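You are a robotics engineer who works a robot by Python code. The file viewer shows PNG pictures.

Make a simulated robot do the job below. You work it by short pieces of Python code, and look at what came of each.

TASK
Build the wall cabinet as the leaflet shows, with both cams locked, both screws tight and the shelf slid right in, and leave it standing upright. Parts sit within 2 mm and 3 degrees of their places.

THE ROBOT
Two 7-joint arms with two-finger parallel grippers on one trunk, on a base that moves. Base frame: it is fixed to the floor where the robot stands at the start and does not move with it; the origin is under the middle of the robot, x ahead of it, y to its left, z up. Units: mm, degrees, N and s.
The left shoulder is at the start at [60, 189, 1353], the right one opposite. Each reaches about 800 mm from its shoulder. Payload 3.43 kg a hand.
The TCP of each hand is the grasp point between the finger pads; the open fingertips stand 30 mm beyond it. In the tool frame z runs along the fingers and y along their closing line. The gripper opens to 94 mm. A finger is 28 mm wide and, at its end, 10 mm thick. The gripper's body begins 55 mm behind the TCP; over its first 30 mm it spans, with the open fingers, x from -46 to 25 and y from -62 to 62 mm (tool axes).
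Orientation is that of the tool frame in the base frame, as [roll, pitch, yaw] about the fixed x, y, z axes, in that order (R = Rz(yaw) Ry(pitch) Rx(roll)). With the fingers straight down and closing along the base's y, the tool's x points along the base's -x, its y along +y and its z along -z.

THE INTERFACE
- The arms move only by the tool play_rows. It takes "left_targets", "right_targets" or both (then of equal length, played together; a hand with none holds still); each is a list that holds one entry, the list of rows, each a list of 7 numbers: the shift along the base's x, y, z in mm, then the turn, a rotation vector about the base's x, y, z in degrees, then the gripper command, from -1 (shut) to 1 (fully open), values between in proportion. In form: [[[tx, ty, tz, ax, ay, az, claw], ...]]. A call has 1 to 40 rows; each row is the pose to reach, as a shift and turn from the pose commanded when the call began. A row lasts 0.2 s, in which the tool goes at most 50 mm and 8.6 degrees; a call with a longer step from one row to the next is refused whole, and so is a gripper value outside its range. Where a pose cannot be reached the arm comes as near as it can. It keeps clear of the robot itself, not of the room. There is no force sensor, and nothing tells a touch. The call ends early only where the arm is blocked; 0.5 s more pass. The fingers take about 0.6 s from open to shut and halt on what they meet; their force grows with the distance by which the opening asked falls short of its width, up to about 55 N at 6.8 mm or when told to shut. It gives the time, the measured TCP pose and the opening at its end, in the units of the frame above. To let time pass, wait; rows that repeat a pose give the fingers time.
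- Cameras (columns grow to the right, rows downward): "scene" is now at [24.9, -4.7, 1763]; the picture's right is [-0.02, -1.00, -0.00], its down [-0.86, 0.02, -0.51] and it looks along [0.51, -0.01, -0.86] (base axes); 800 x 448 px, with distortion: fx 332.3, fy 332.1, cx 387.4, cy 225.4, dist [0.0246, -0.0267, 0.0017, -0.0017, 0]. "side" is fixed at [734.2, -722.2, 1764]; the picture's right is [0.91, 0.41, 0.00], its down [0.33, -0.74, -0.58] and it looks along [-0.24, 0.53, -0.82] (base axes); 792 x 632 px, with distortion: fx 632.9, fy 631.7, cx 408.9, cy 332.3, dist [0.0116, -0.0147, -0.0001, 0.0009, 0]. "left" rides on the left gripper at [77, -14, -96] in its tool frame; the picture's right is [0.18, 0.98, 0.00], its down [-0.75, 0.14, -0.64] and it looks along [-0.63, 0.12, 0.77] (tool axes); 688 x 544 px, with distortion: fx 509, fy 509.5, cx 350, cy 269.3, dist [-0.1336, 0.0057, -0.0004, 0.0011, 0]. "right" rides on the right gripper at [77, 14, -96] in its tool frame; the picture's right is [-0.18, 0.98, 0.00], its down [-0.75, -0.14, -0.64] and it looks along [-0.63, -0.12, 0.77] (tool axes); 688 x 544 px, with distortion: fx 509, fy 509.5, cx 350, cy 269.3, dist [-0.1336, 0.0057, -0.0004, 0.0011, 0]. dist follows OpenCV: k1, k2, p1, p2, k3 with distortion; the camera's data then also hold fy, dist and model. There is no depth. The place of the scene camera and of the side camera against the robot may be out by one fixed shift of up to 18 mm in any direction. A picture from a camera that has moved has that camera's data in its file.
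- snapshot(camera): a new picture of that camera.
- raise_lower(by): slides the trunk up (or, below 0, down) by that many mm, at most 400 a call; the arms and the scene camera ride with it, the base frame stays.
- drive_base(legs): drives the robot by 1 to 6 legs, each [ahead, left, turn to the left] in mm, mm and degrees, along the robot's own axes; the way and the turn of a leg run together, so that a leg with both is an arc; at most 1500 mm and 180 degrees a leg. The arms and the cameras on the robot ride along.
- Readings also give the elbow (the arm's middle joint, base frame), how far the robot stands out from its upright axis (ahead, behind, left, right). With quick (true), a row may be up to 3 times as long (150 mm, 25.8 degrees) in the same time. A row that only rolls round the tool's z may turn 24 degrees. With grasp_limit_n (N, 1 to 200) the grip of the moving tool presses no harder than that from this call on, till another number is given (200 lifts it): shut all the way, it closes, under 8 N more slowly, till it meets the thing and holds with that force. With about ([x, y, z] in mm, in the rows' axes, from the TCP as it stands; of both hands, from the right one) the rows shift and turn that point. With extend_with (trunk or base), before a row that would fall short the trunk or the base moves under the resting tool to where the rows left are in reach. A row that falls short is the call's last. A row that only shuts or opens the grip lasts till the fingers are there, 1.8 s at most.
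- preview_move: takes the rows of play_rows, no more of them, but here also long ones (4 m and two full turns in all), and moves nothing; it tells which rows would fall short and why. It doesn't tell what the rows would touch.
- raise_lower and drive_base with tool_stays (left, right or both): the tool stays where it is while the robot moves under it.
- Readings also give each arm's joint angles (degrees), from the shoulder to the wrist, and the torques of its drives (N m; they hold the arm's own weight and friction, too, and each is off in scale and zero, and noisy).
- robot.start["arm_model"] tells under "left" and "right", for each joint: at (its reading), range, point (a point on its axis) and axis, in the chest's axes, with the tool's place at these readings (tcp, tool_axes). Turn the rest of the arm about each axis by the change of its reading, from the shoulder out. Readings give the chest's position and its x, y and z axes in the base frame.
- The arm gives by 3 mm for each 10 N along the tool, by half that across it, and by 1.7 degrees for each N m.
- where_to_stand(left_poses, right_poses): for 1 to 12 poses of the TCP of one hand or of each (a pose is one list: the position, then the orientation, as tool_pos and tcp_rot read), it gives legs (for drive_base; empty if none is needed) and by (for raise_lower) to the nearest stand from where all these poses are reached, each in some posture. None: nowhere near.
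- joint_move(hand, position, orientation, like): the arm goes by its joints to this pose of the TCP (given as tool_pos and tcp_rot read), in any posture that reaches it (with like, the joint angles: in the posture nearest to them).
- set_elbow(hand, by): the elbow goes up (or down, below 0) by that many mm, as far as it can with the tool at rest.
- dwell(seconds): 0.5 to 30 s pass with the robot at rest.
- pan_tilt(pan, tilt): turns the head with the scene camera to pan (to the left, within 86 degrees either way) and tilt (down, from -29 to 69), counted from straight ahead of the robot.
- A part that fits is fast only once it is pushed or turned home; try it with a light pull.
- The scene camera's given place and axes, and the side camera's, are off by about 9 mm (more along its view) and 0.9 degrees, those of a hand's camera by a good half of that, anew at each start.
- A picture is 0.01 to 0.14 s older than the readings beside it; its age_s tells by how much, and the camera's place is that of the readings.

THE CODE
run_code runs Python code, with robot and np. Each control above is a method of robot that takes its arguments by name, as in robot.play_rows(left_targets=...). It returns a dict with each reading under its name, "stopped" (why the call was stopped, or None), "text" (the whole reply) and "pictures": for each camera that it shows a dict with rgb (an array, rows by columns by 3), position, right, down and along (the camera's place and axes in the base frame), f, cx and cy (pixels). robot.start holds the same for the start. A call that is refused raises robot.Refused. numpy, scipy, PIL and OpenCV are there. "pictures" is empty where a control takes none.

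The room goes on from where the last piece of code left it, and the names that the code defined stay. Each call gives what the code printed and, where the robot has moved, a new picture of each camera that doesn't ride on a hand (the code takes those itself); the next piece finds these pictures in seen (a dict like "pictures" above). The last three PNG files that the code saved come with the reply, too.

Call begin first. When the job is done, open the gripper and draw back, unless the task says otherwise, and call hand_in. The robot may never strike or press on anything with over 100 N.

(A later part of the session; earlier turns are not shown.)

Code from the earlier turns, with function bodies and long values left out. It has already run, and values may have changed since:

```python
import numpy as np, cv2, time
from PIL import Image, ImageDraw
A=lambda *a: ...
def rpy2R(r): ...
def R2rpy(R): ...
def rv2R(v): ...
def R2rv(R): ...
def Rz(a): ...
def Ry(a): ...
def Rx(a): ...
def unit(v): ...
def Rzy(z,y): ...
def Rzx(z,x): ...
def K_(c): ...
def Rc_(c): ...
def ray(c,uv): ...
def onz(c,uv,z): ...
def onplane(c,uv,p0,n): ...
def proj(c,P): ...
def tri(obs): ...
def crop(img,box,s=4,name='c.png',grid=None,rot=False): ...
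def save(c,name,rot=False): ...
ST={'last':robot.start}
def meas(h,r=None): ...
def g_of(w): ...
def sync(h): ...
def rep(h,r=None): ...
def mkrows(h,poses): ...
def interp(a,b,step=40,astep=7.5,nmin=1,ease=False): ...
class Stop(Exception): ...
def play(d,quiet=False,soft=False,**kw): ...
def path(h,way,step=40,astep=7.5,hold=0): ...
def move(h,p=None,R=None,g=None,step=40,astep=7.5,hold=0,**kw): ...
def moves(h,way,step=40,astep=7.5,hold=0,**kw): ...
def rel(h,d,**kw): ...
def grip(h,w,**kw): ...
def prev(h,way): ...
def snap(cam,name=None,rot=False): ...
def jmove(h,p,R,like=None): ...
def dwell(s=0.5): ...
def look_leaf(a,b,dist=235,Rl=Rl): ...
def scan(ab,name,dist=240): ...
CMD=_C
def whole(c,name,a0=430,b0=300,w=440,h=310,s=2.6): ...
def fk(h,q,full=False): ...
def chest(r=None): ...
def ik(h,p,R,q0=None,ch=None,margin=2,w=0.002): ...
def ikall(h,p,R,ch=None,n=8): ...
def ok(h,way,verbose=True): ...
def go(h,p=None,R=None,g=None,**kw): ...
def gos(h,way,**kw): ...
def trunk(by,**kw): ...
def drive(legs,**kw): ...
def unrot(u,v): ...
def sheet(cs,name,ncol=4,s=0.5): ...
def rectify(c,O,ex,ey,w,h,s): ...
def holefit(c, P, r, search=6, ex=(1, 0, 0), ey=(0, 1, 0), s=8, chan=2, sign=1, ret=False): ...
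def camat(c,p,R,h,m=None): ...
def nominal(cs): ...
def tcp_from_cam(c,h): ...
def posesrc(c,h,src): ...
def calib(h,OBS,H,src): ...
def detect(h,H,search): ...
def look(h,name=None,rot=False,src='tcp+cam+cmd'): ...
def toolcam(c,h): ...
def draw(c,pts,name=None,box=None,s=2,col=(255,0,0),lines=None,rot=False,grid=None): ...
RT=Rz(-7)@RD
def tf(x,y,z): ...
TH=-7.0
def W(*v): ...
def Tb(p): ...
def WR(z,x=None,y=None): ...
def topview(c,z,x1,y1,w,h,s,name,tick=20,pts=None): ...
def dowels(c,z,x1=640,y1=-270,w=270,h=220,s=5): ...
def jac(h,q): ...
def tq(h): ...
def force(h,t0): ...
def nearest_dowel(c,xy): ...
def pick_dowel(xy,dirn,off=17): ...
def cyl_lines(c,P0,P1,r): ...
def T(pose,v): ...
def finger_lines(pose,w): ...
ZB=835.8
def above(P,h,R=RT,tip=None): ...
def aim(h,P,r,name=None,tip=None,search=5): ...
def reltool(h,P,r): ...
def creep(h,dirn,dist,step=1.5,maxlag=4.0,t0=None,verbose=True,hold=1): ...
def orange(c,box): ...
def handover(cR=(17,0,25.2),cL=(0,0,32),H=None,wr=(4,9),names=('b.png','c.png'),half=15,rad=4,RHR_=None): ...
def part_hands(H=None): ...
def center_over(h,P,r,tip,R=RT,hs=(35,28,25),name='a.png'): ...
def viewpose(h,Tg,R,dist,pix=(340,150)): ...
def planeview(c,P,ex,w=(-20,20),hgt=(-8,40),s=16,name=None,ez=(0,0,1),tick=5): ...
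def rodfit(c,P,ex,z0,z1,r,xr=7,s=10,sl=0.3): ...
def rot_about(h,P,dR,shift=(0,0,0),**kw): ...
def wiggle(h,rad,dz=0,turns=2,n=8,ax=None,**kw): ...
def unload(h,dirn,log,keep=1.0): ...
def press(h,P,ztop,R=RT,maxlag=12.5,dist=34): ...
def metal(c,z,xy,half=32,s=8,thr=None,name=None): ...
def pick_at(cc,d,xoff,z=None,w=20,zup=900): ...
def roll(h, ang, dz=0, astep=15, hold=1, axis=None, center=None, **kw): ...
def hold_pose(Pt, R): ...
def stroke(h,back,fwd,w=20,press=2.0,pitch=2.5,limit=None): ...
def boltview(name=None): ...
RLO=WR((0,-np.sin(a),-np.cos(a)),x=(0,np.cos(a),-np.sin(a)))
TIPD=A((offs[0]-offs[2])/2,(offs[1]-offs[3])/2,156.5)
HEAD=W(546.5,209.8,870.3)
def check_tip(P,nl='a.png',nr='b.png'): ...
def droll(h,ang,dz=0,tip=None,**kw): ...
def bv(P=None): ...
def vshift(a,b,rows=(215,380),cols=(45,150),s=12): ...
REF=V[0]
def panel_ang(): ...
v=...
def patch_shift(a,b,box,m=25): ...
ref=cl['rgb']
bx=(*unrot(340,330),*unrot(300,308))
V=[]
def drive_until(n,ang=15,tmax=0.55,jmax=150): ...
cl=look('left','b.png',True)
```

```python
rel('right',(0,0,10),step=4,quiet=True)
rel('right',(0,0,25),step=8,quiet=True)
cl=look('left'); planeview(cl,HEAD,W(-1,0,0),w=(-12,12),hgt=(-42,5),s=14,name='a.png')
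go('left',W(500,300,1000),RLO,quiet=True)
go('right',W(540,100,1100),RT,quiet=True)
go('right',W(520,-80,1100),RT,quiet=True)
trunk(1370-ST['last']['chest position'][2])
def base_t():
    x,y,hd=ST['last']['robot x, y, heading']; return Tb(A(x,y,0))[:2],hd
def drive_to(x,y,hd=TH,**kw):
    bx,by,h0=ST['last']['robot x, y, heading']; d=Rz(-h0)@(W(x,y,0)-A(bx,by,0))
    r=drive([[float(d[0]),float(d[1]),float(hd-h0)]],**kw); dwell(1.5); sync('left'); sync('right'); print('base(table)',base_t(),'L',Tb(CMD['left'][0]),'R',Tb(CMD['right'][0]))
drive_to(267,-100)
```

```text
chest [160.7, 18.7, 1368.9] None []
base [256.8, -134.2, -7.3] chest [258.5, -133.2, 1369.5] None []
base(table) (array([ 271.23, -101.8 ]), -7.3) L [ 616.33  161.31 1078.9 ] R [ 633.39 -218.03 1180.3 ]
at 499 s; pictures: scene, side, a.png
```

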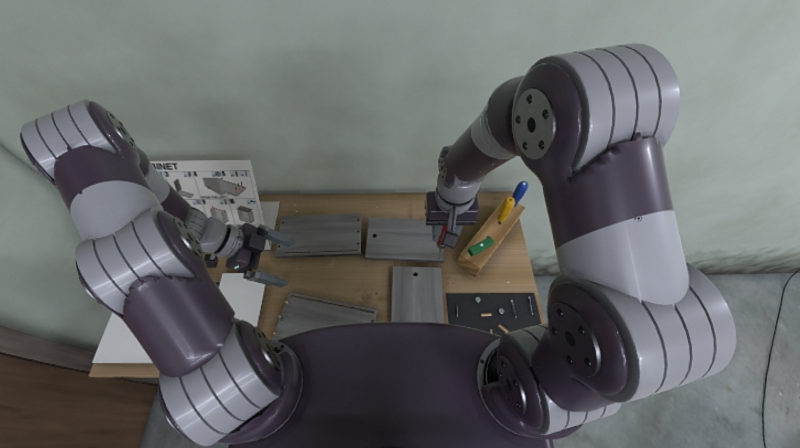

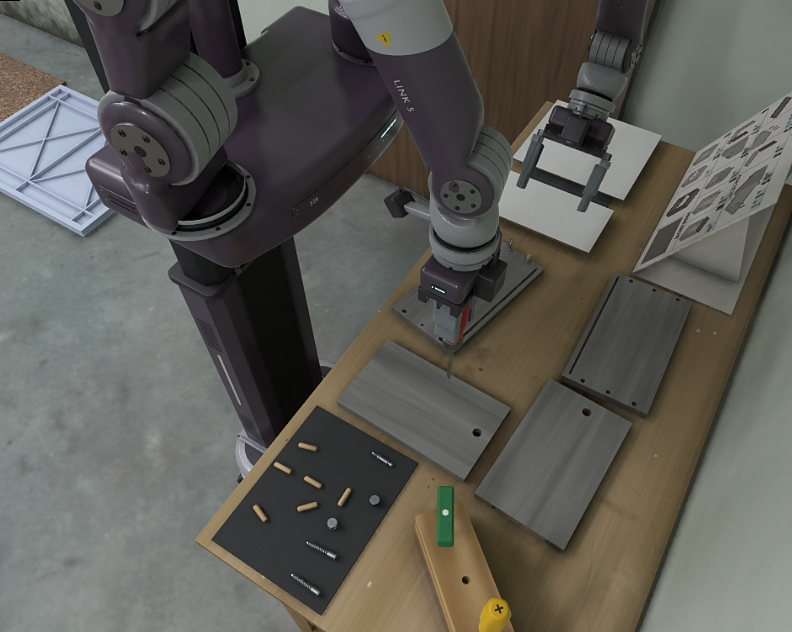

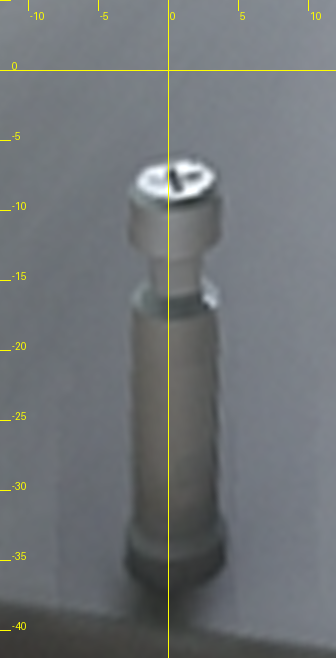

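```python
RRV=WR((0,0,-1),x=(-0.76,0.65,0)); RH=W(768.5,-403.7,891.5)
gos('right',[(W(720,-330,1150),RRV),(above(RH,95,RRV,TIPD),RRV)],quiet=True)
go('right',above(RH,35,RRV,TIPD),RRV,step=15,hold=5)
cr=look('right'); f=holefit(cr,RH,5,search=6,chan=0); print(f,Tb(f['P']),Tb(T(cr['pose'],TIPD)))
draw(cr,[T(cr['pose'],TIPD),f['P']],'a.png',(290,0,380,90),8,grid=10)
save(cr,'b.png')
```

```text
right pos [ 712.3 -495.5 1083.4] rpy [-179.8    0.2  132.7] w 26.7 | dpos [-0.01 -1.49  0.4 ] drot [-0.28  0.01  0.24] | J [15. 43. 33. 70. -0. 34. 26.] t 502.9 
{'P': array([ 714.46, -494.23,  891.5 ]), 'uv': array([337.68,  17.71]), 'r': np.float64(4.740599660340975), 'rms': 0.48092094148746806, 'score': 112.79303691931707} [ 769.37 -403.48  891.5 ] [ 768.96 -405.4   926.7 ]
at 503 s; pictures: scene, side, a.png, b.png
```

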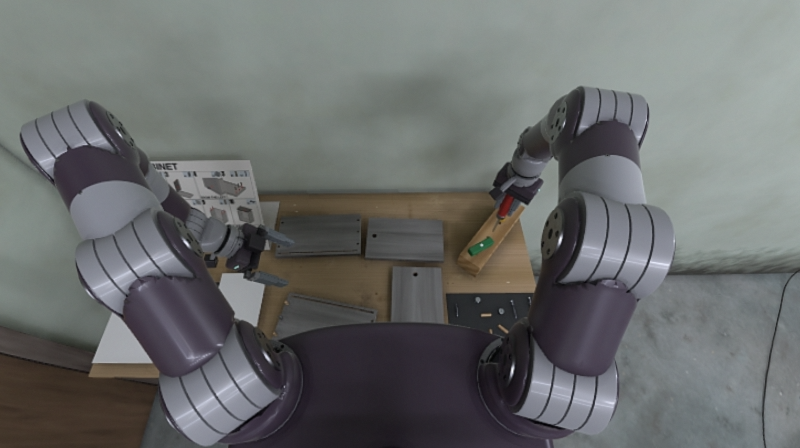

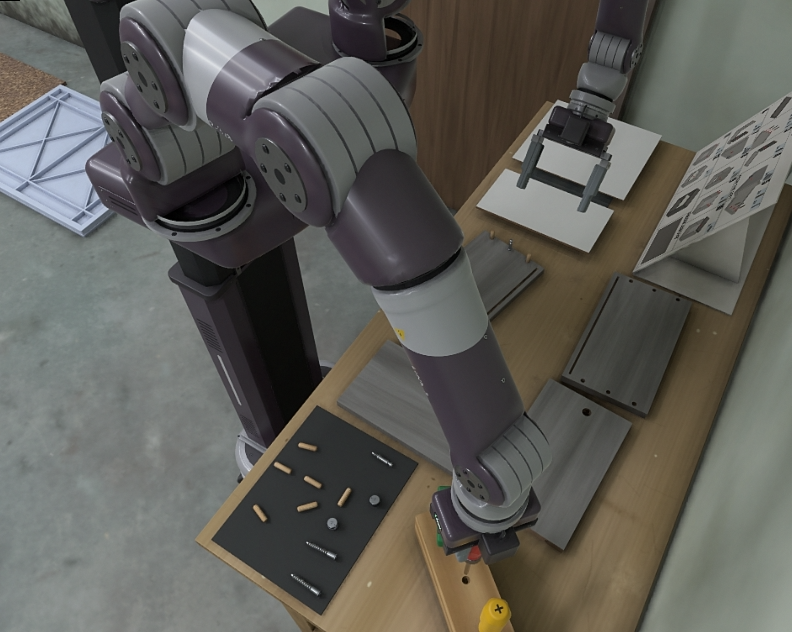

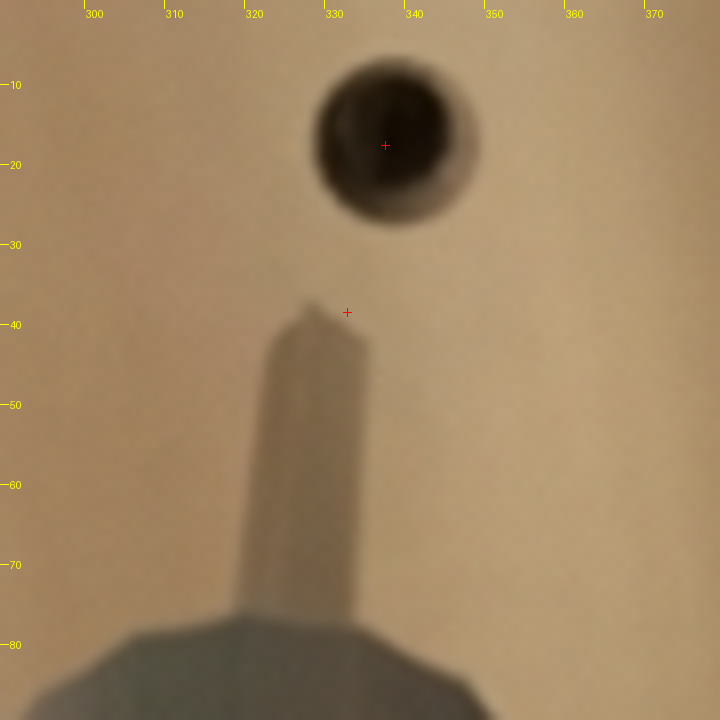

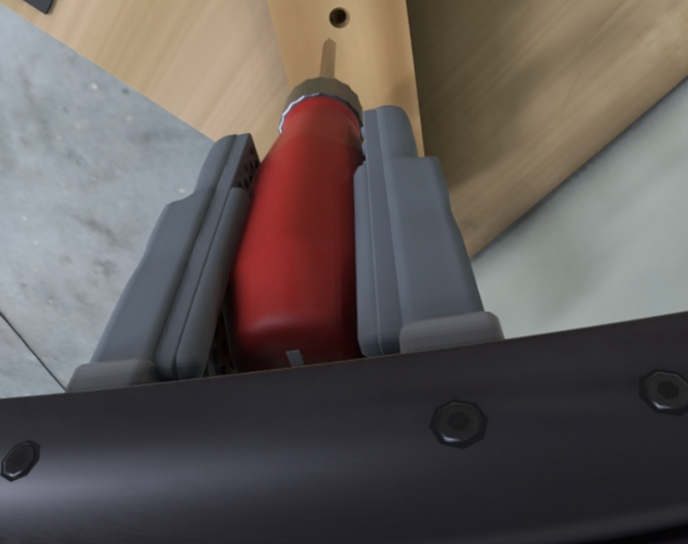

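```python
tc=toolcam(cr,'right'); tipn=onz(tc,(329.5,39),154.5); print(tipn)
hp=onz(cr,(339,17),891.5); d=hp-T(cr['pose'],tipn); print(Tb(hp),d)
RH=hp
rel('right',(d[0],d[1],d[2]+6),step=10,hold=3)
log=creep('right',(0,0,-1),20,step=4,maxlag=3)
assert log[-1][1]<3
rel('right',(0,0,-42),step=10)
log=creep('right',(0,0,-1),20,step=2,maxlag=2.2)
```

```text
[ -0.47  -0.72 154.5 ]
[ 769.68 -402.77  891.5 ] [  2.5    3.02 -37.2 ]
right pos [ 714.1 -492.6 1052.3] rpy [-179.8    0.2  132.7] w 26.7 | dpos [-0.72 -1.61  0.5 ] drot [-0.28  0.01  0.24] | J [15. 47. 33. 68. -0. 32. 26.] t 504.4 
4.0 lag -0.8 e [ 0.79 -1.8  -0.84] F [ 1.  0. -1.] p [ 715.3 -492.1 1046.3] w 26.7
8.0 lag -0.1 e [-0.28 -1.91 -0.13] F [ 1. -0. -1.] p [ 714.3 -493.1 1043.5] w 26.7
12.0 lag 1.5 e [-1.01 -1.36  1.48] F [ 0. -0. -0.] p [ 713.6 -492.1 1040.3] w 26.7
16.0 lag -0.4 e [-0.57 -1.96 -0.44] F [ 2. -0. -1.] p [ 714.2 -492.6 1035.3] w 26.7
20.0 lag 0.2 e [ 0.07 -2.06  0.16] F [ 1. -0. -2.] p [ 714.9 -492.6 1031.5] w 26.7
right pos [ 714.1 -493.7  990.5] rpy [-179.8    0.2  132.7] w 26.7 | dpos [-0.72 -2.71  0.7 ] drot [-0.28  0.01  0.24] | J [15. 58. 33. 61. -0. 28. 26.] t 509.2 
2.0 lag 0.3 e [-0.3  -2.71  0.33] F [-1.  0.  0.] p [ 714.4 -493.6  988.5] w 26.7
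4.0 lag 1.0 e [ 0.71 -2.3   0.98] F [-2.  0.  2.] p [ 714.3 -492.7  986.9] w 26.7
6.0 lag -0.0 e [-0.1  -1.77 -0.02] F [-1. -0.  1.] p [ 714.3 -492.1  983.8] w 26.7
8.0 lag -0.3 e [ 0.74 -2.29 -0.3 ] F [-1. -1. -0.] p [ 714.6 -493.5  981.6] w 26.7
10.0 lag -0.3 e [ 0.39 -2.34 -0.29] F [-1. -0.  1.] p [ 714.7 -493.3  979.7] w 26.7
12.0 lag 2.2 e [ 0.04 -2.55  2.23] F [-2.  0.  6.] p [ 714.7 -493.8  979.4] w 26.7
at 513 s; pictures: scene, side
```

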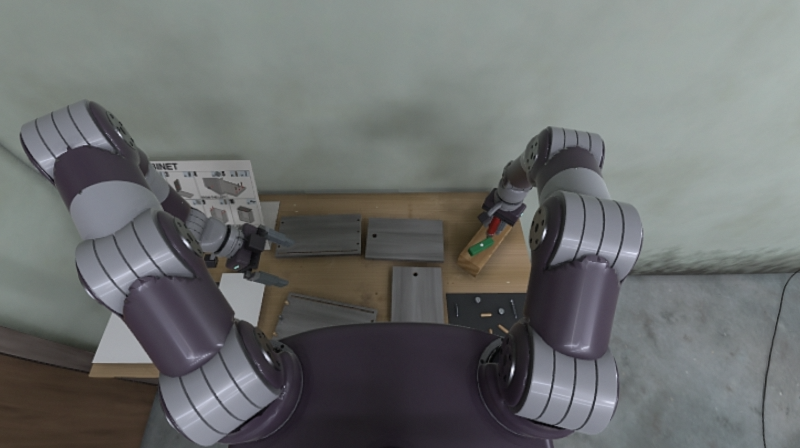

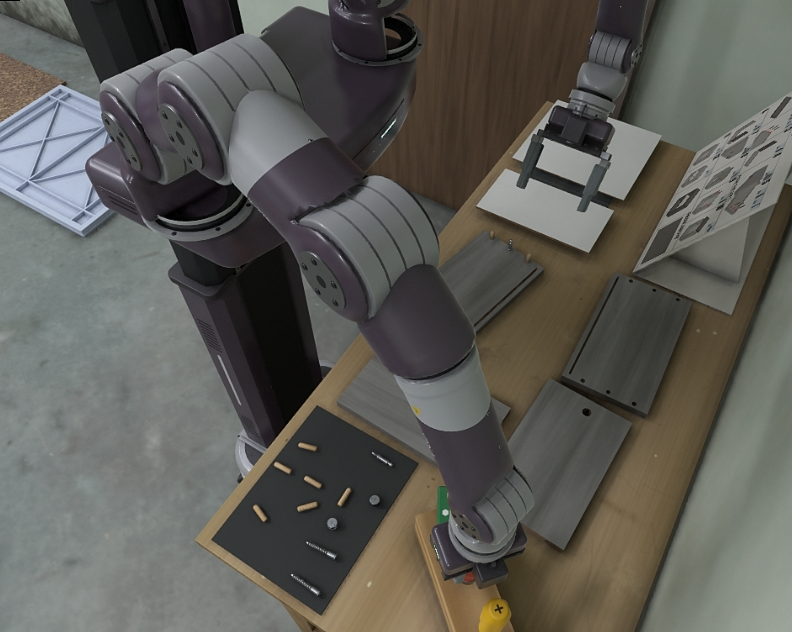

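```python
rel('right',(0,0,1.5),quiet=True)
grip('right',50,quiet=True)
rel('right',(0,0,95),step=15,quiet=True)
CMD['right'][0]=CMD['right'][0]+A(0,-2,0)
go('right',W(660,-260,1090),RT,g=1,quiet=True)
drive_to(110,-60)
trunk(1320-ST['last']['chest position'][2])
go('right',W(520,-180,1050),RT,hold=4)
c=look('right'); topview(c,836,730,-70,220,320,3,'a.png')
topview(snap('side'),836,760,300,620,400,1.8,'b.png')
```

```text
base [102.4, -74.9, -7.0] chest [105.9, -70.6, 1370.9] None []
base(table) (array([110.67, -61.87]), -7.0) L [ 455.31  204.21 1079.8 ] R [ 500.1  -215.56 1089.3 ]
chest [101.6, -69.7, 1321.2] None []
right pos [ 494.5 -241.7 1048.6] rpy [180.   -0.1 173.3] w 93.9 | dpos [ 0.31  0.33 -1.4 ] drot [0.01 0.1  0.3 ] | J [-10.  25.  42.  92.   0.  21.  10.] t 524.0
at 524 s; pictures: scene, side, a.png, b.png
```

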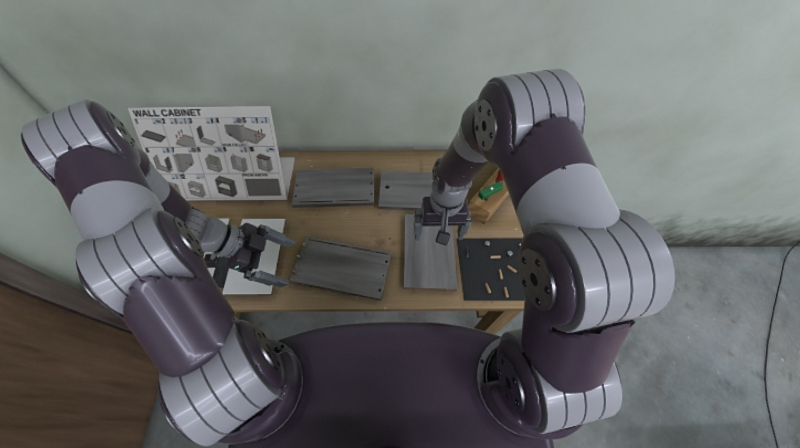

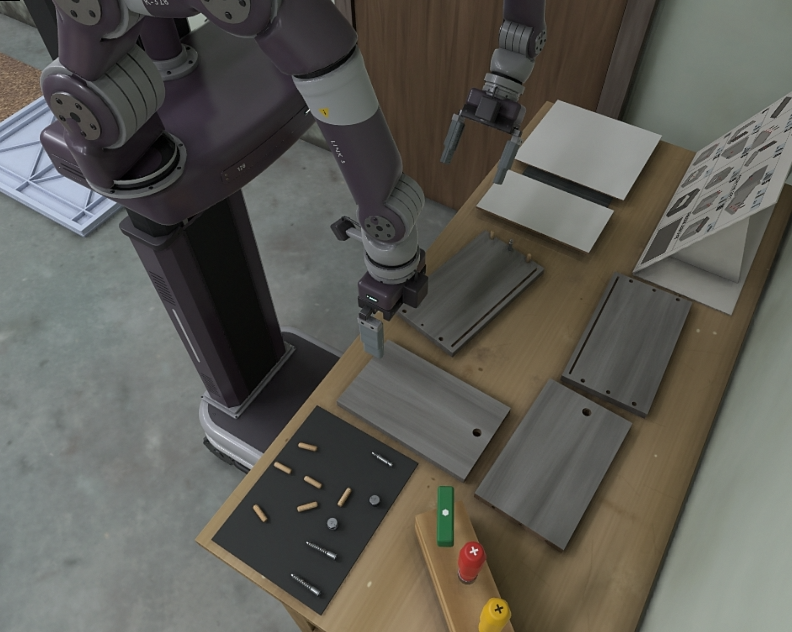

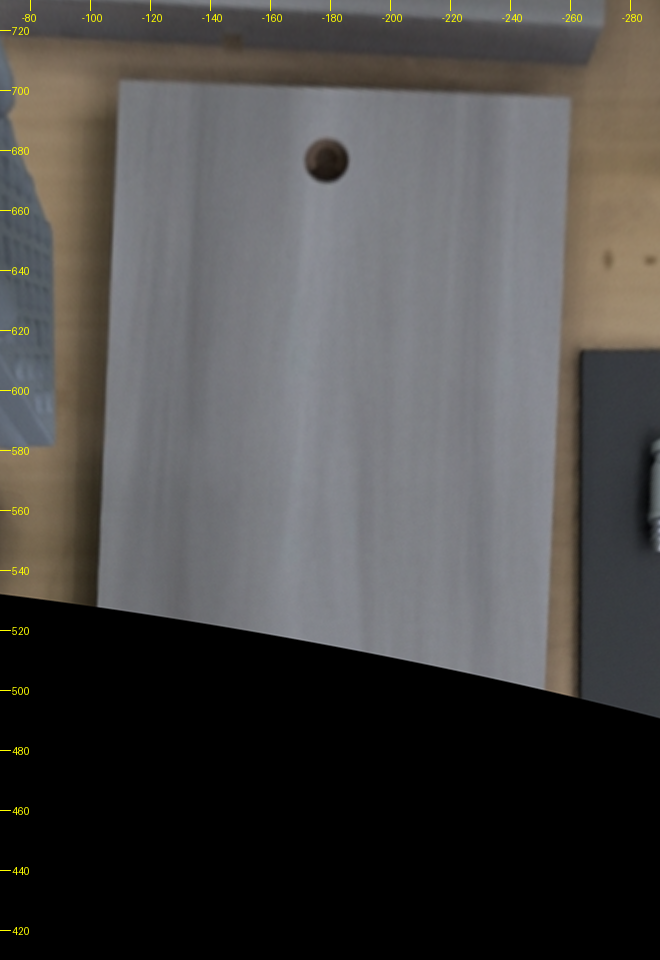

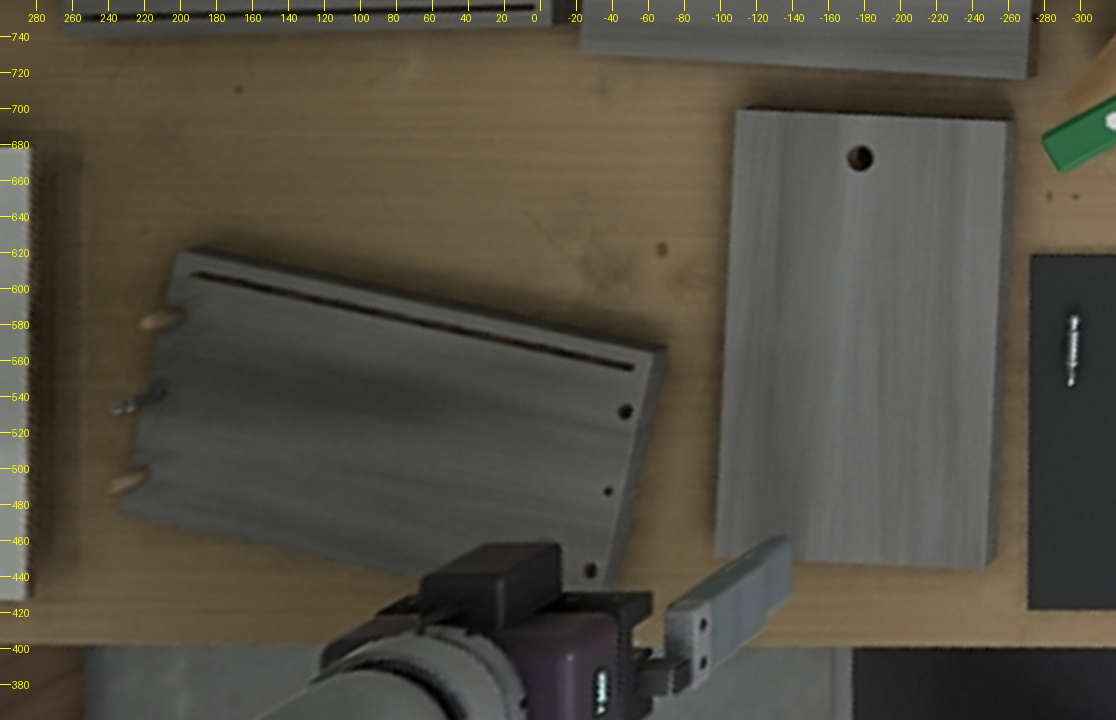

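```python
def touch_down(h,xy,R,z=ZB,lag=4.0,g=1):
    go(h,W(xy[0],xy[1],z+30+25),R,g=g,quiet=True)
    move(h,W(xy[0],xy[1],z+30+3),R,step=8,hold=2,quiet=True)
    log=creep(h,(0,0,-1),14,step=1.5,maxlag=lag,verbose=False); print('pressed',log[-1],meas(h)[0])
    return log
R0_=Rz(-2.3)@RT
touch_down('right',(578,-180),R0_)
z=CMD['right'][0][2]
move('right',W(472,-172,z),RT,step=8,hold=2)
rel('right',(0,0,30),step=8,quiet=True)
go('right',W(400,-172,960),RT,hold=4)
c=look('right'); topview(c,836,620,-70,220,320,3,'a.png')
```

```text
pressed (7.0, np.float64(4.556163052332181)) [ 552.9 -248.6  866. ]
right pos [ 450.2 -227.9  866.3] rpy [-180.     0.2  173. ] w 94.0 | dpos [2.68 0.34 4.5 ] drot [-0.02 -0.2  -0.  ] | J [-14.  52.  53.  73.  -0.   2.  14.] t 532.4 
right pos [ 375.7 -219.5  958.6] rpy [180.    0.  172.9] w 94.0 | dpos [-0.36 -0.03 -1.4 ] drot [ 0.  -0.  -0.1] | J [-18.  12.  82.  82.  -0.   4.  18.] t 535.5
at 535 s; pictures: scene, side, a.png
```

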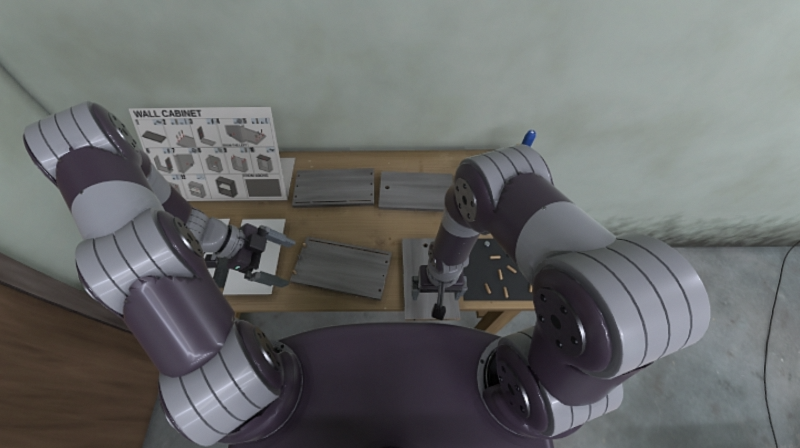

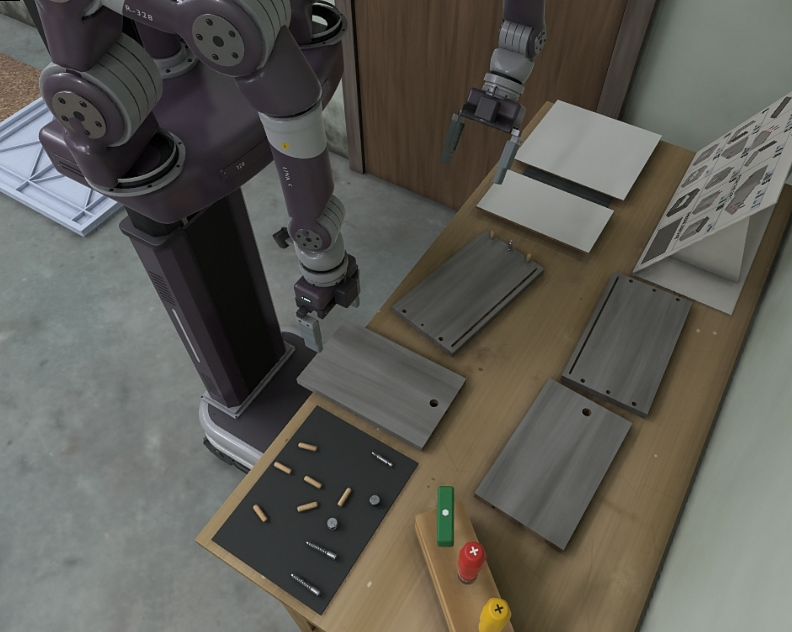

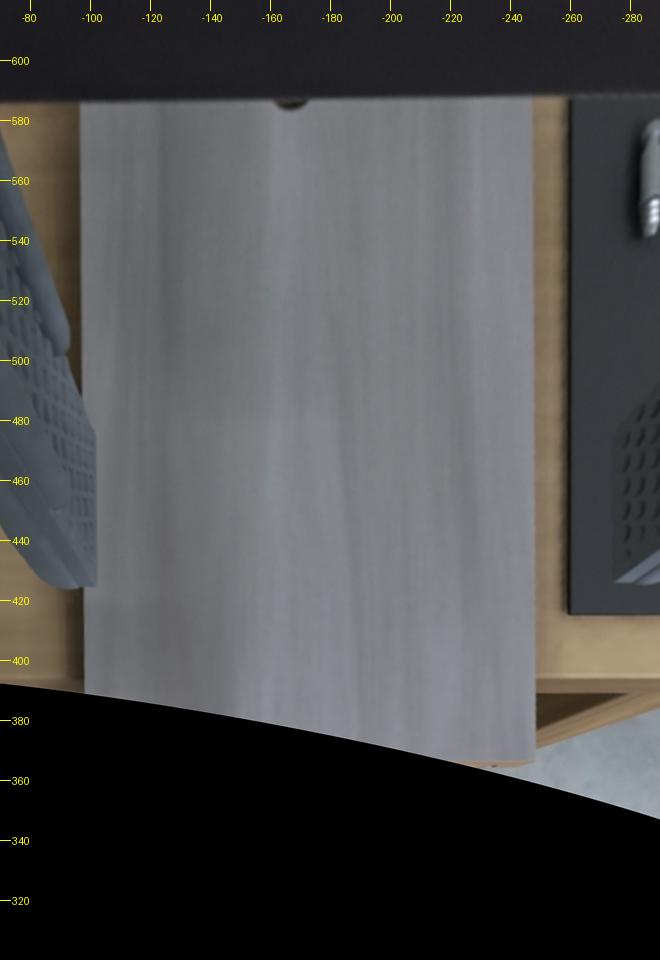

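```python
touch_down('right',(510,-173),RT,lag=5.5)
z=CMD['right'][0][2]
move('right',W(483,-173,z),RT,step=4,hold=2)
rel('right',W(2,0,30),step=8,quiet=True)
go('right',W(370,-173,930),RT,hold=4)
c=look('right'); topview(c,836,520,-70,220,220,4,'a.png')
RHZ=WR((1,0,0),x=(0,1,0))
for bx in (-60,-130,-200):
  for cz in (1150,1250,1320):
    ch=(W(bx,16,cz),Rz(TH))
    print(bx,cz,[ik('right',W(x,-173,z),RHZ,A(0,60,60,60,0,-90,90),ch)[0].round(0).tolist()+[round(ik('right',W(x,-173,z),RHZ,A(0,60,60,60,0,-90,90),ch)[1],1)] for x,z in((300,828),(365,828),(365,1000))])
```

```text
pressed (8.4, np.float64(5.9660388524862356)) [ 486.  -234.4  866.6]
right pos [ 462.  -230.2  865.8] rpy [180.    0.3 173. ] w 93.9 | dpos [3.68 0.37 5.4 ] drot [-0.04 -0.3  -0.  ] | J [-13.  46.  70.  53.   0.  10.  13.] t 542.7 
right pos [ 345.9 -216.7  928.3] rpy [-179.9    0.   172.9] w 94.0 | dpos [-0.26  0.1  -1.7 ] drot [-0.1   0.01 -0.1 ] | J [-20.  22.  80.  84.   0.  -6.  20.] t 545.6 
-60 1150 [[2.0, 54.0, 93.0, 59.0, -2.0, -113.0, 89.0, 8.8], [1.0, 60.0, 74.0, 66.0, -1.0, -111.0, 90.0, 0.0], [1.0, 21.0, 68.0, 110.0, -1.0, -109.0, 90.0, 0.0]]
-60 1250 [[1.0, 89.0, 74.0, 39.0, -1.0, -113.0, 90.0, 0.0], [1.0, 90.0, 61.0, 46.0, -1.0, -107.0, 90.0, 0.0], [1.0, 42.0, 76.0, 84.0, -1.0, -112.0, 90.0, 0.0]]
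-60 1320 [[1.0, 114.0, 50.0, 35.0, -1.0, -110.0, 90.0, 0.0], [1.0, 113.0, 44.0, 34.0, -1.0, -101.0, 90.0, 0.0], [1.0, 60.0, 75.0, 67.0, -1.0, -111.0, 90.0, 0.0]]
-130 1150 [[1.0, 60.0, 74.0, 66.0, -1.0, -110.0, 90.0, 0.0], [1.0, 62.0, 66.0, 62.0, -1.0, -100.0, 90.0, 0.0], [1.0, 23.0, 63.0, 99.0, -1.0, -95.0, 90.0, 0.0]]
-130 1250 [[1.0, 90.0, 61.0, 46.0, -1.0, -106.0, 90.0, 0.0], [0.0, 91.0, 52.0, 43.0, -0.0, -96.0, 90.0, 0.0], [1.0, 44.0, 69.0, 77.0, -1.0, -100.0, 90.0, 0.0]]
-130 1320 [[1.0, 113.0, 43.0, 34.0, -1.0, -100.0, 90.0, 0.0], [0.0, 116.0, 34.0, 30.0, -0.0, -90.0, 90.0, 0.0], [1.0, 61.0, 66.0, 62.0, -1.0, -100.0, 90.0, 0.0]]
-200 1150 [[0.0, 62.0, 66.0, 61.0, -0.0, -99.0, 90.0, 0.0], [0.0, 67.0, 57.0, 55.0, -0.0, -88.0, 90.0, 0.0], [0.0, 28.0, 59.0, 86.0, -0.0, -83.0, 90.0, 0.0]]
-200 1250 [[0.0, 91.0, 52.0, 43.0, -0.0, -95.0, 90.0, 0.0], [0.0, 96.0, 41.0, 37.0, -0.0, -84.0, 90.0, 0.0], [0.0, 49.0, 61.0, 68.0, -0.0, -88.0, 90.0, 0.0]]
-200 1320 [[0.0, 116.0, 33.0, 30.0, -0.0, -89.0, 90.0, 0.0], [0.0, 127.0, 15.0, 24.0, -0.0, -75.0, 90.0, 0.0], [0.0, 66.0, 57.0, 55.0, -0.0, -88.0, 90.0, 0.0]]
at 546 s; pictures: scene, side, a.png
```

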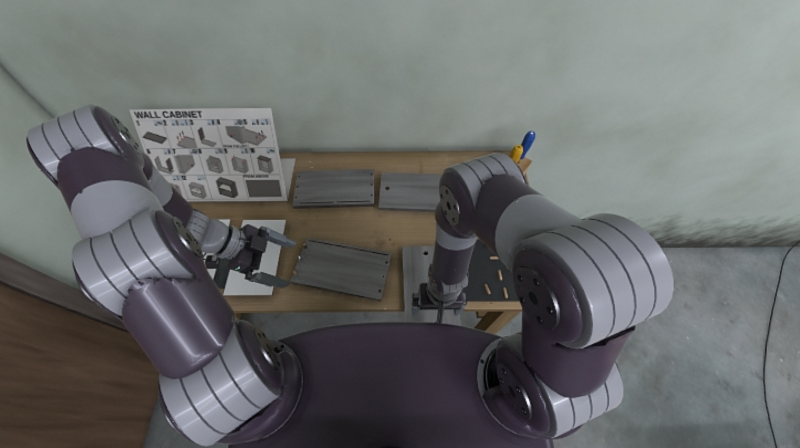

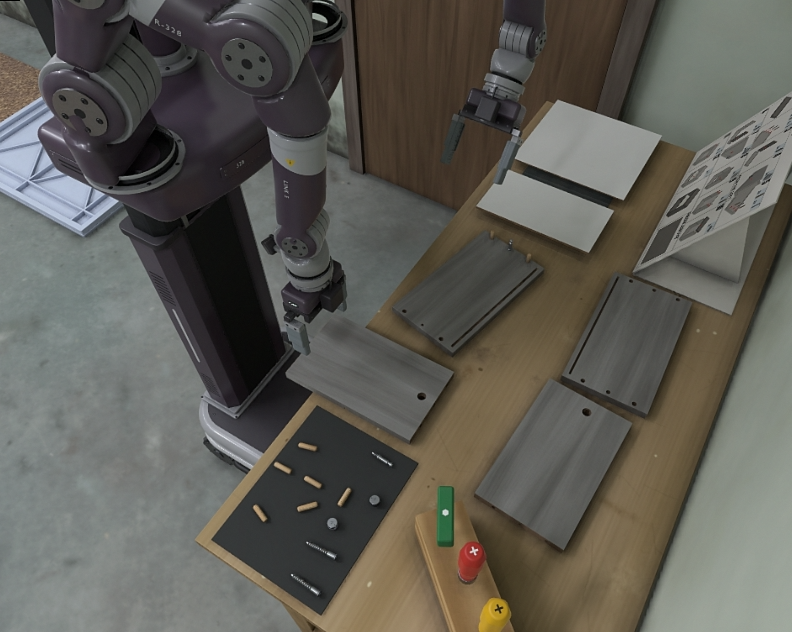

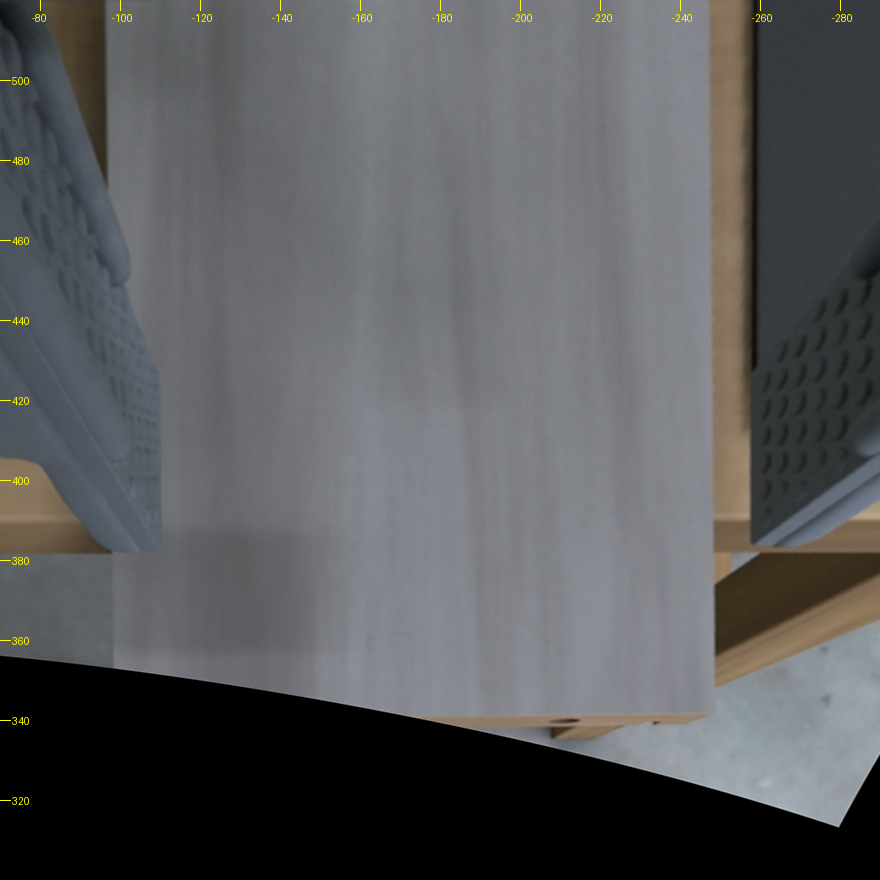

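```python
sdn=seen['side']
for uv in [(83,236),(168,165),(60,87),(0,170),(100,100),(125,130),(210,108),(345,172),(440,205)]: print(uv,Tb(onz(sdn,uv,0)))
im=topview(sdn,0,700,1300,2200,1900,0.5,'a.png',tick=200)
```

```text
(83, 236) [-1131.51   183.1      0.  ]
(168, 165) [-1143.06   655.86     0.  ]
(60, 87) [-1969.36   803.54     0.  ]
(0, 170) [-1720.91   269.27     0.  ]
(100, 100) [-1730.78   829.02     0.  ]
(125, 130) [-1469.75   730.45     0.  ]
(210, 108) [-1256.11  1045.93     0.  ]
(345, 172) [-482.41 1005.      0.  ]
(440, 205) [ -47.06 1038.64    0.  ]
at 546 s; pictures: a.png
```

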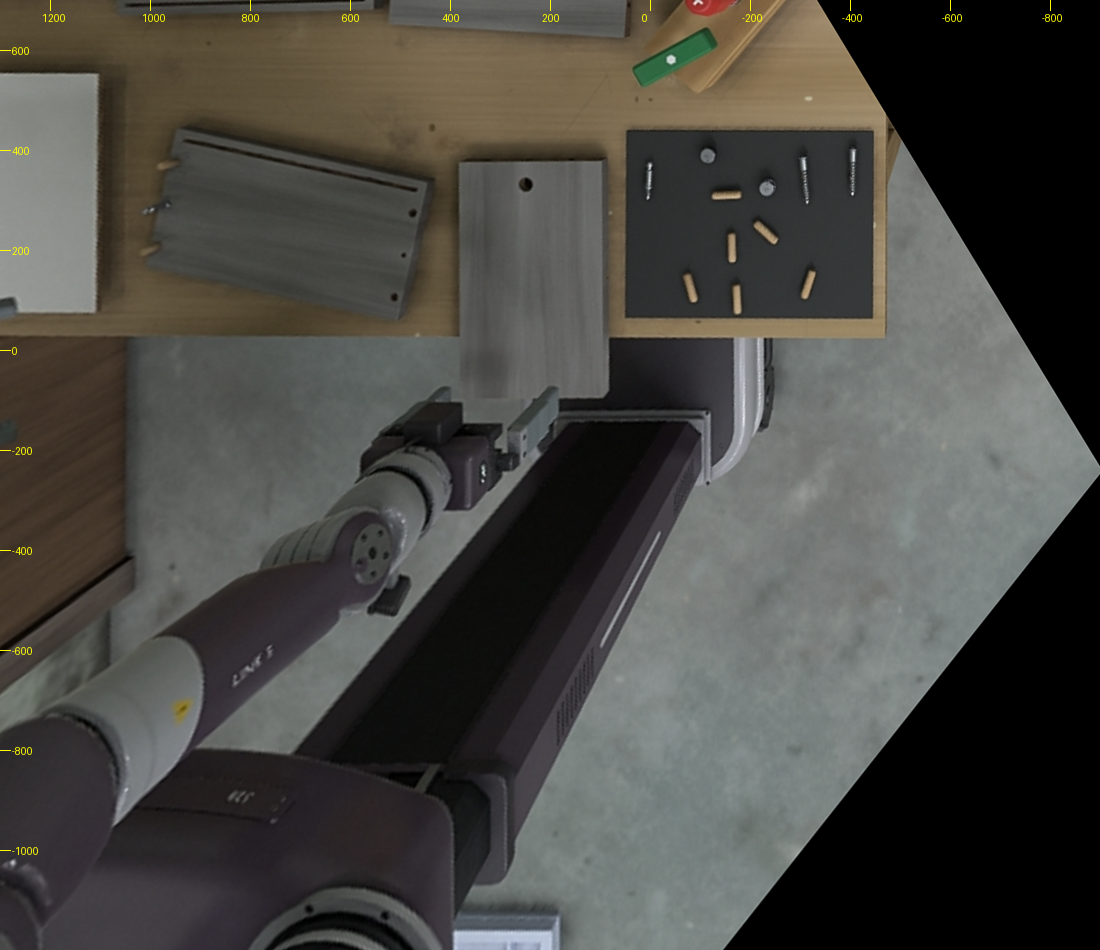

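```python
go('right',W(470,-250,1000),RT,quiet=True)
drive_to(-160,16)
trunk(1270-ST['last']['chest position'][2])
RV90=WR((0,0,-1),x=(0,1,0))
RHZ=Rz(0.65)@WR((1,0,0),x=(0,1,0))
gos('right',[(W(230,-173,950),RV90),(W(270,-173,900),RHZ),(W(285,-174.4,828),RHZ)],hold=4)
move('right',g=g_of(50),hold=4)
c=look('right','a.png')
planeview(c,W(341.5,-173.5,828),W(0,-1,0),w=(-85,85),hgt=(-25,25),s=7,name='b.png',tick=10);
```

```text
base [-161.0, 38.1, -6.8] chest [-157.9, 38.6, 1328.5] None []
base(table) (array([-164.33,   18.11]), -6.8) L [ 184.47  281.48 1029.4 ] R [ 198.92 -172.64  998.4 ]
chest [-159.6, 39.4, 1271.4] None []
right pos [ 260.3 -207.9  827.5] rpy [90.   0.3 83.8] w 94.0 | dpos [-1.32 -0.07 -0.5 ] drot [-0.3   0.03  0.15] | J [  3.  92.  67.  29.  -3. -98.  89.] t 559.1 
right pos [ 260.6 -207.4  828. ] rpy [90.2  0.1 83.7] w 50.3 | dpos [-1.02  0.43  0.  ] drot [-0.08  0.21  0.05] | J [  3.  92.  67.  29.  -3. -98.  90.] t 560.7
at 561 s; pictures: scene, side, a.png, b.png
```

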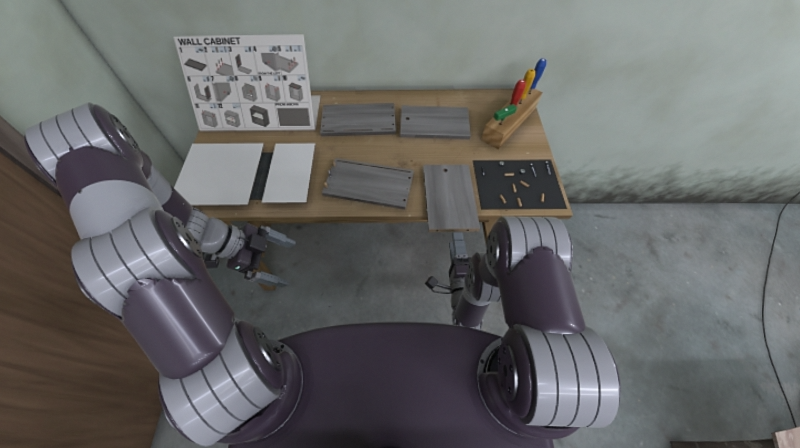

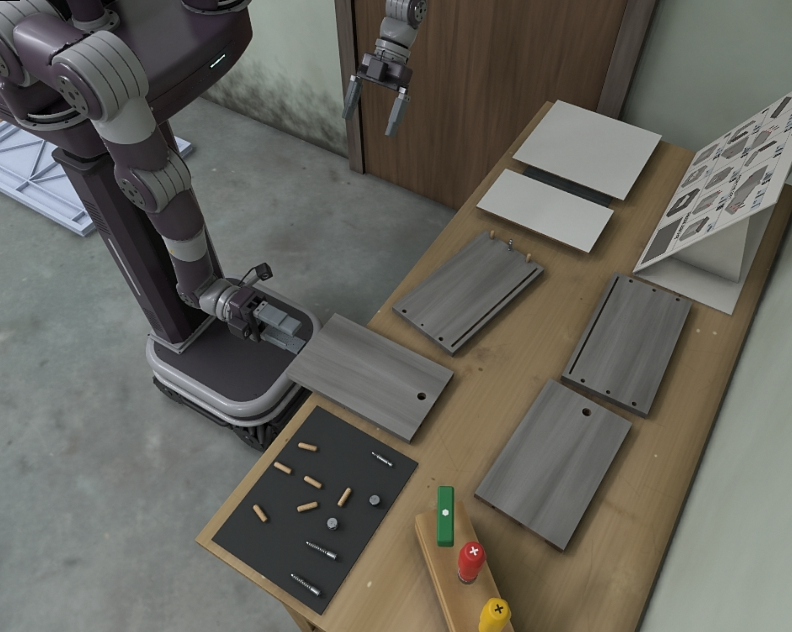

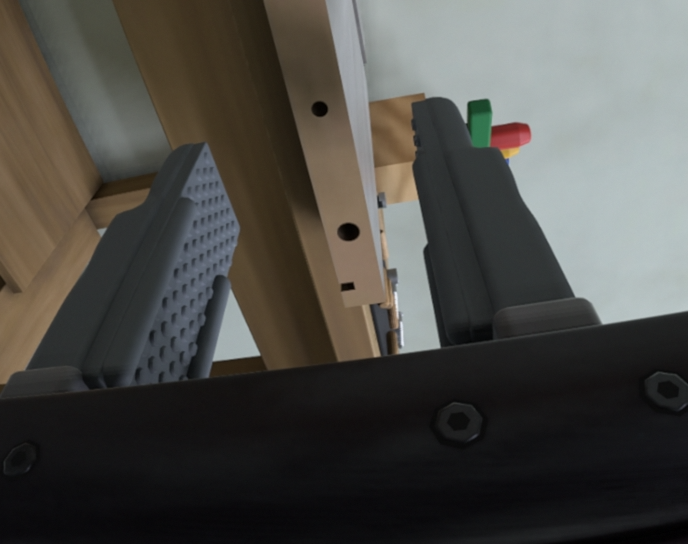

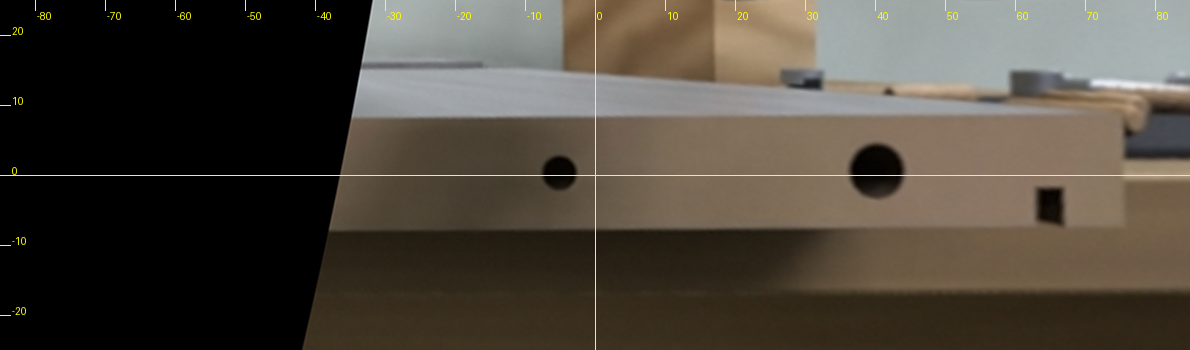

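```python
moves('right',[(W(310,-168.7,828.2),RHZ),(W(361.5,-168.1,828.2),RHZ)],step=10,hold=3)
grip('right',0)
move('right',W(361.5,-168.1,845),step=4,hold=2)
move('right',W(361.5,-168.1,900),step=10,hold=2)
c=look('right','a.png')
```

```text
right pos [ 339.9 -211.6  828. ] rpy [90.2  0.1 83.7] w 50.3 | dpos [ 1.58 -0.7  -0.2 ] drot [-0.08  0.21  0.05] | J [  1.  96.  55.  25.  -1. -86.  90.] t 563.2 
right pos [ 339.3 -210.   828.8] rpy [90.2  0.1 83.8] w 20.1 | dpos [0.98 0.9  0.6 ] drot [-0.08  0.21  0.15] | J [  1.  95.  55.  26.  -1. -86.  90.] t 564.0 
right pos [ 337.9 -211.7  844. ] rpy [90.1  0.1 83.8] w 20.1 | dpos [-0.42 -0.8  -1.  ] drot [-0.09  0.11  0.15] | J [  0.  89.  60.  29.  -1. -88.  90.] t 566.8 
right pos [ 339.1 -211.5  897.7] rpy [90.1  0.1 83.8] w 20.1 | dpos [ 0.78 -0.6  -2.3 ] drot [-0.09  0.11  0.15] | J [  0.  72.  70.  39.  -1. -90.  90.] t 568.5
at 569 s; pictures: scene, side, a.png
```

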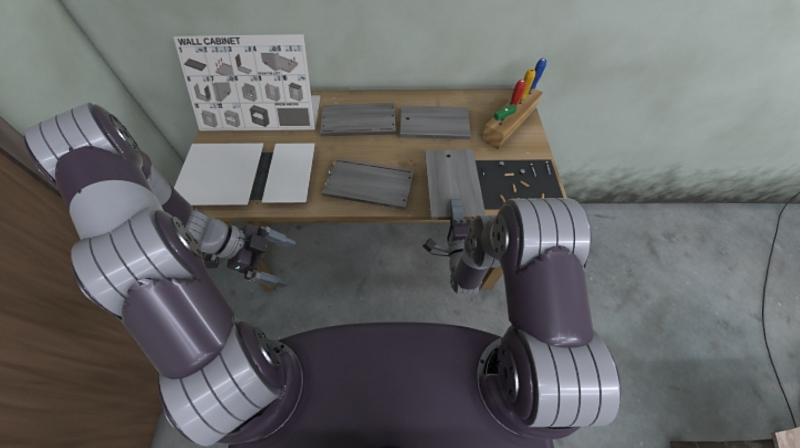

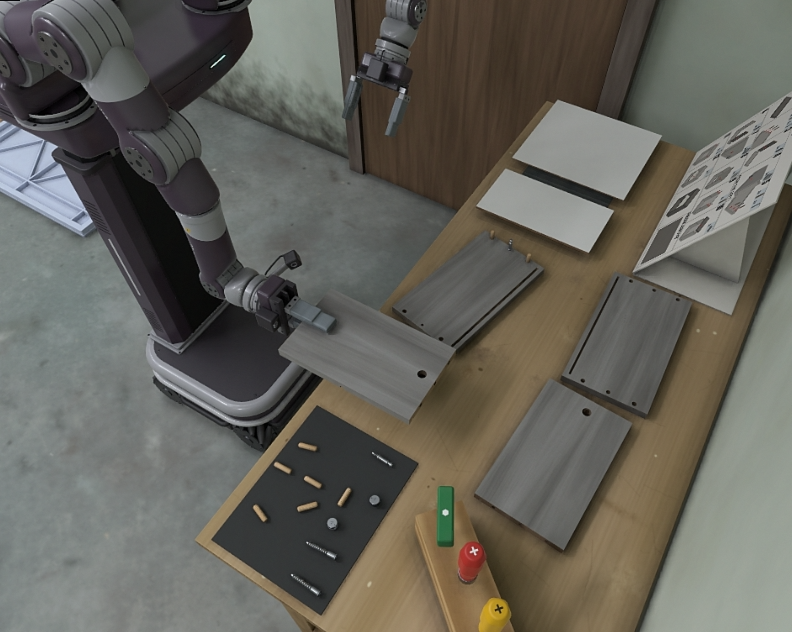

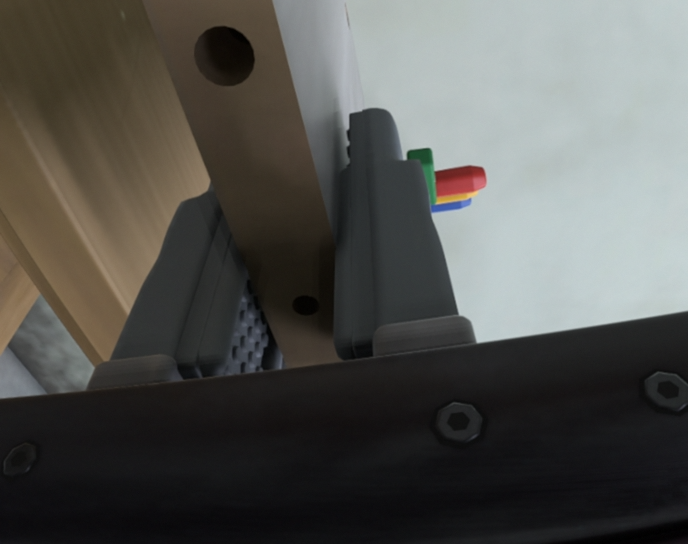

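```python
go('right',W(350,-168,1010),step=20,quiet=True)
trunk(125)
RV90=WR((0,0,-1),x=(0,1,0))
go('right',W(290,-168,1140),RV90,astep=5,hold=2)
drive_to(150,40)
go('right',W(540,-30,1140),Rz(78)@RV90,astep=5,step=20,hold=2)
c=look('right','a.png')
```

```text
chest [-156.7, 37.9, 1392.8] None []
right pos [ 266.  -203.3 1139.9] rpy [179.1   0.1  83. ] w 20.1 | dpos [-1.36 -1.21 -0.1 ] drot [-0.21 -0.88  0.  ] | J [ 0. 23. 44. 83. -0. 28. 90.] t 577.4 
base [157.8, 17.4, -6.8] chest [161.6, 21.5, 1391.5] None []
base(table) (array([154.4 ,  36.49]), -6.8) L [ 500.53  301.95 1095.5 ] R [ 604.61 -148.52 1140.6 ]
right pos [ 533.5  -97.2 1140.7] rpy [-180.    -0.1  160.9] w 20.1 | dpos [ 1.18 -1.61  0.7 ] drot [ 0.03  0.09 -0.1 ] | J [-20.  17.  48.  92.   0.  24.  32.] t 585.6
at 586 s; pictures: scene, side, a.png
```

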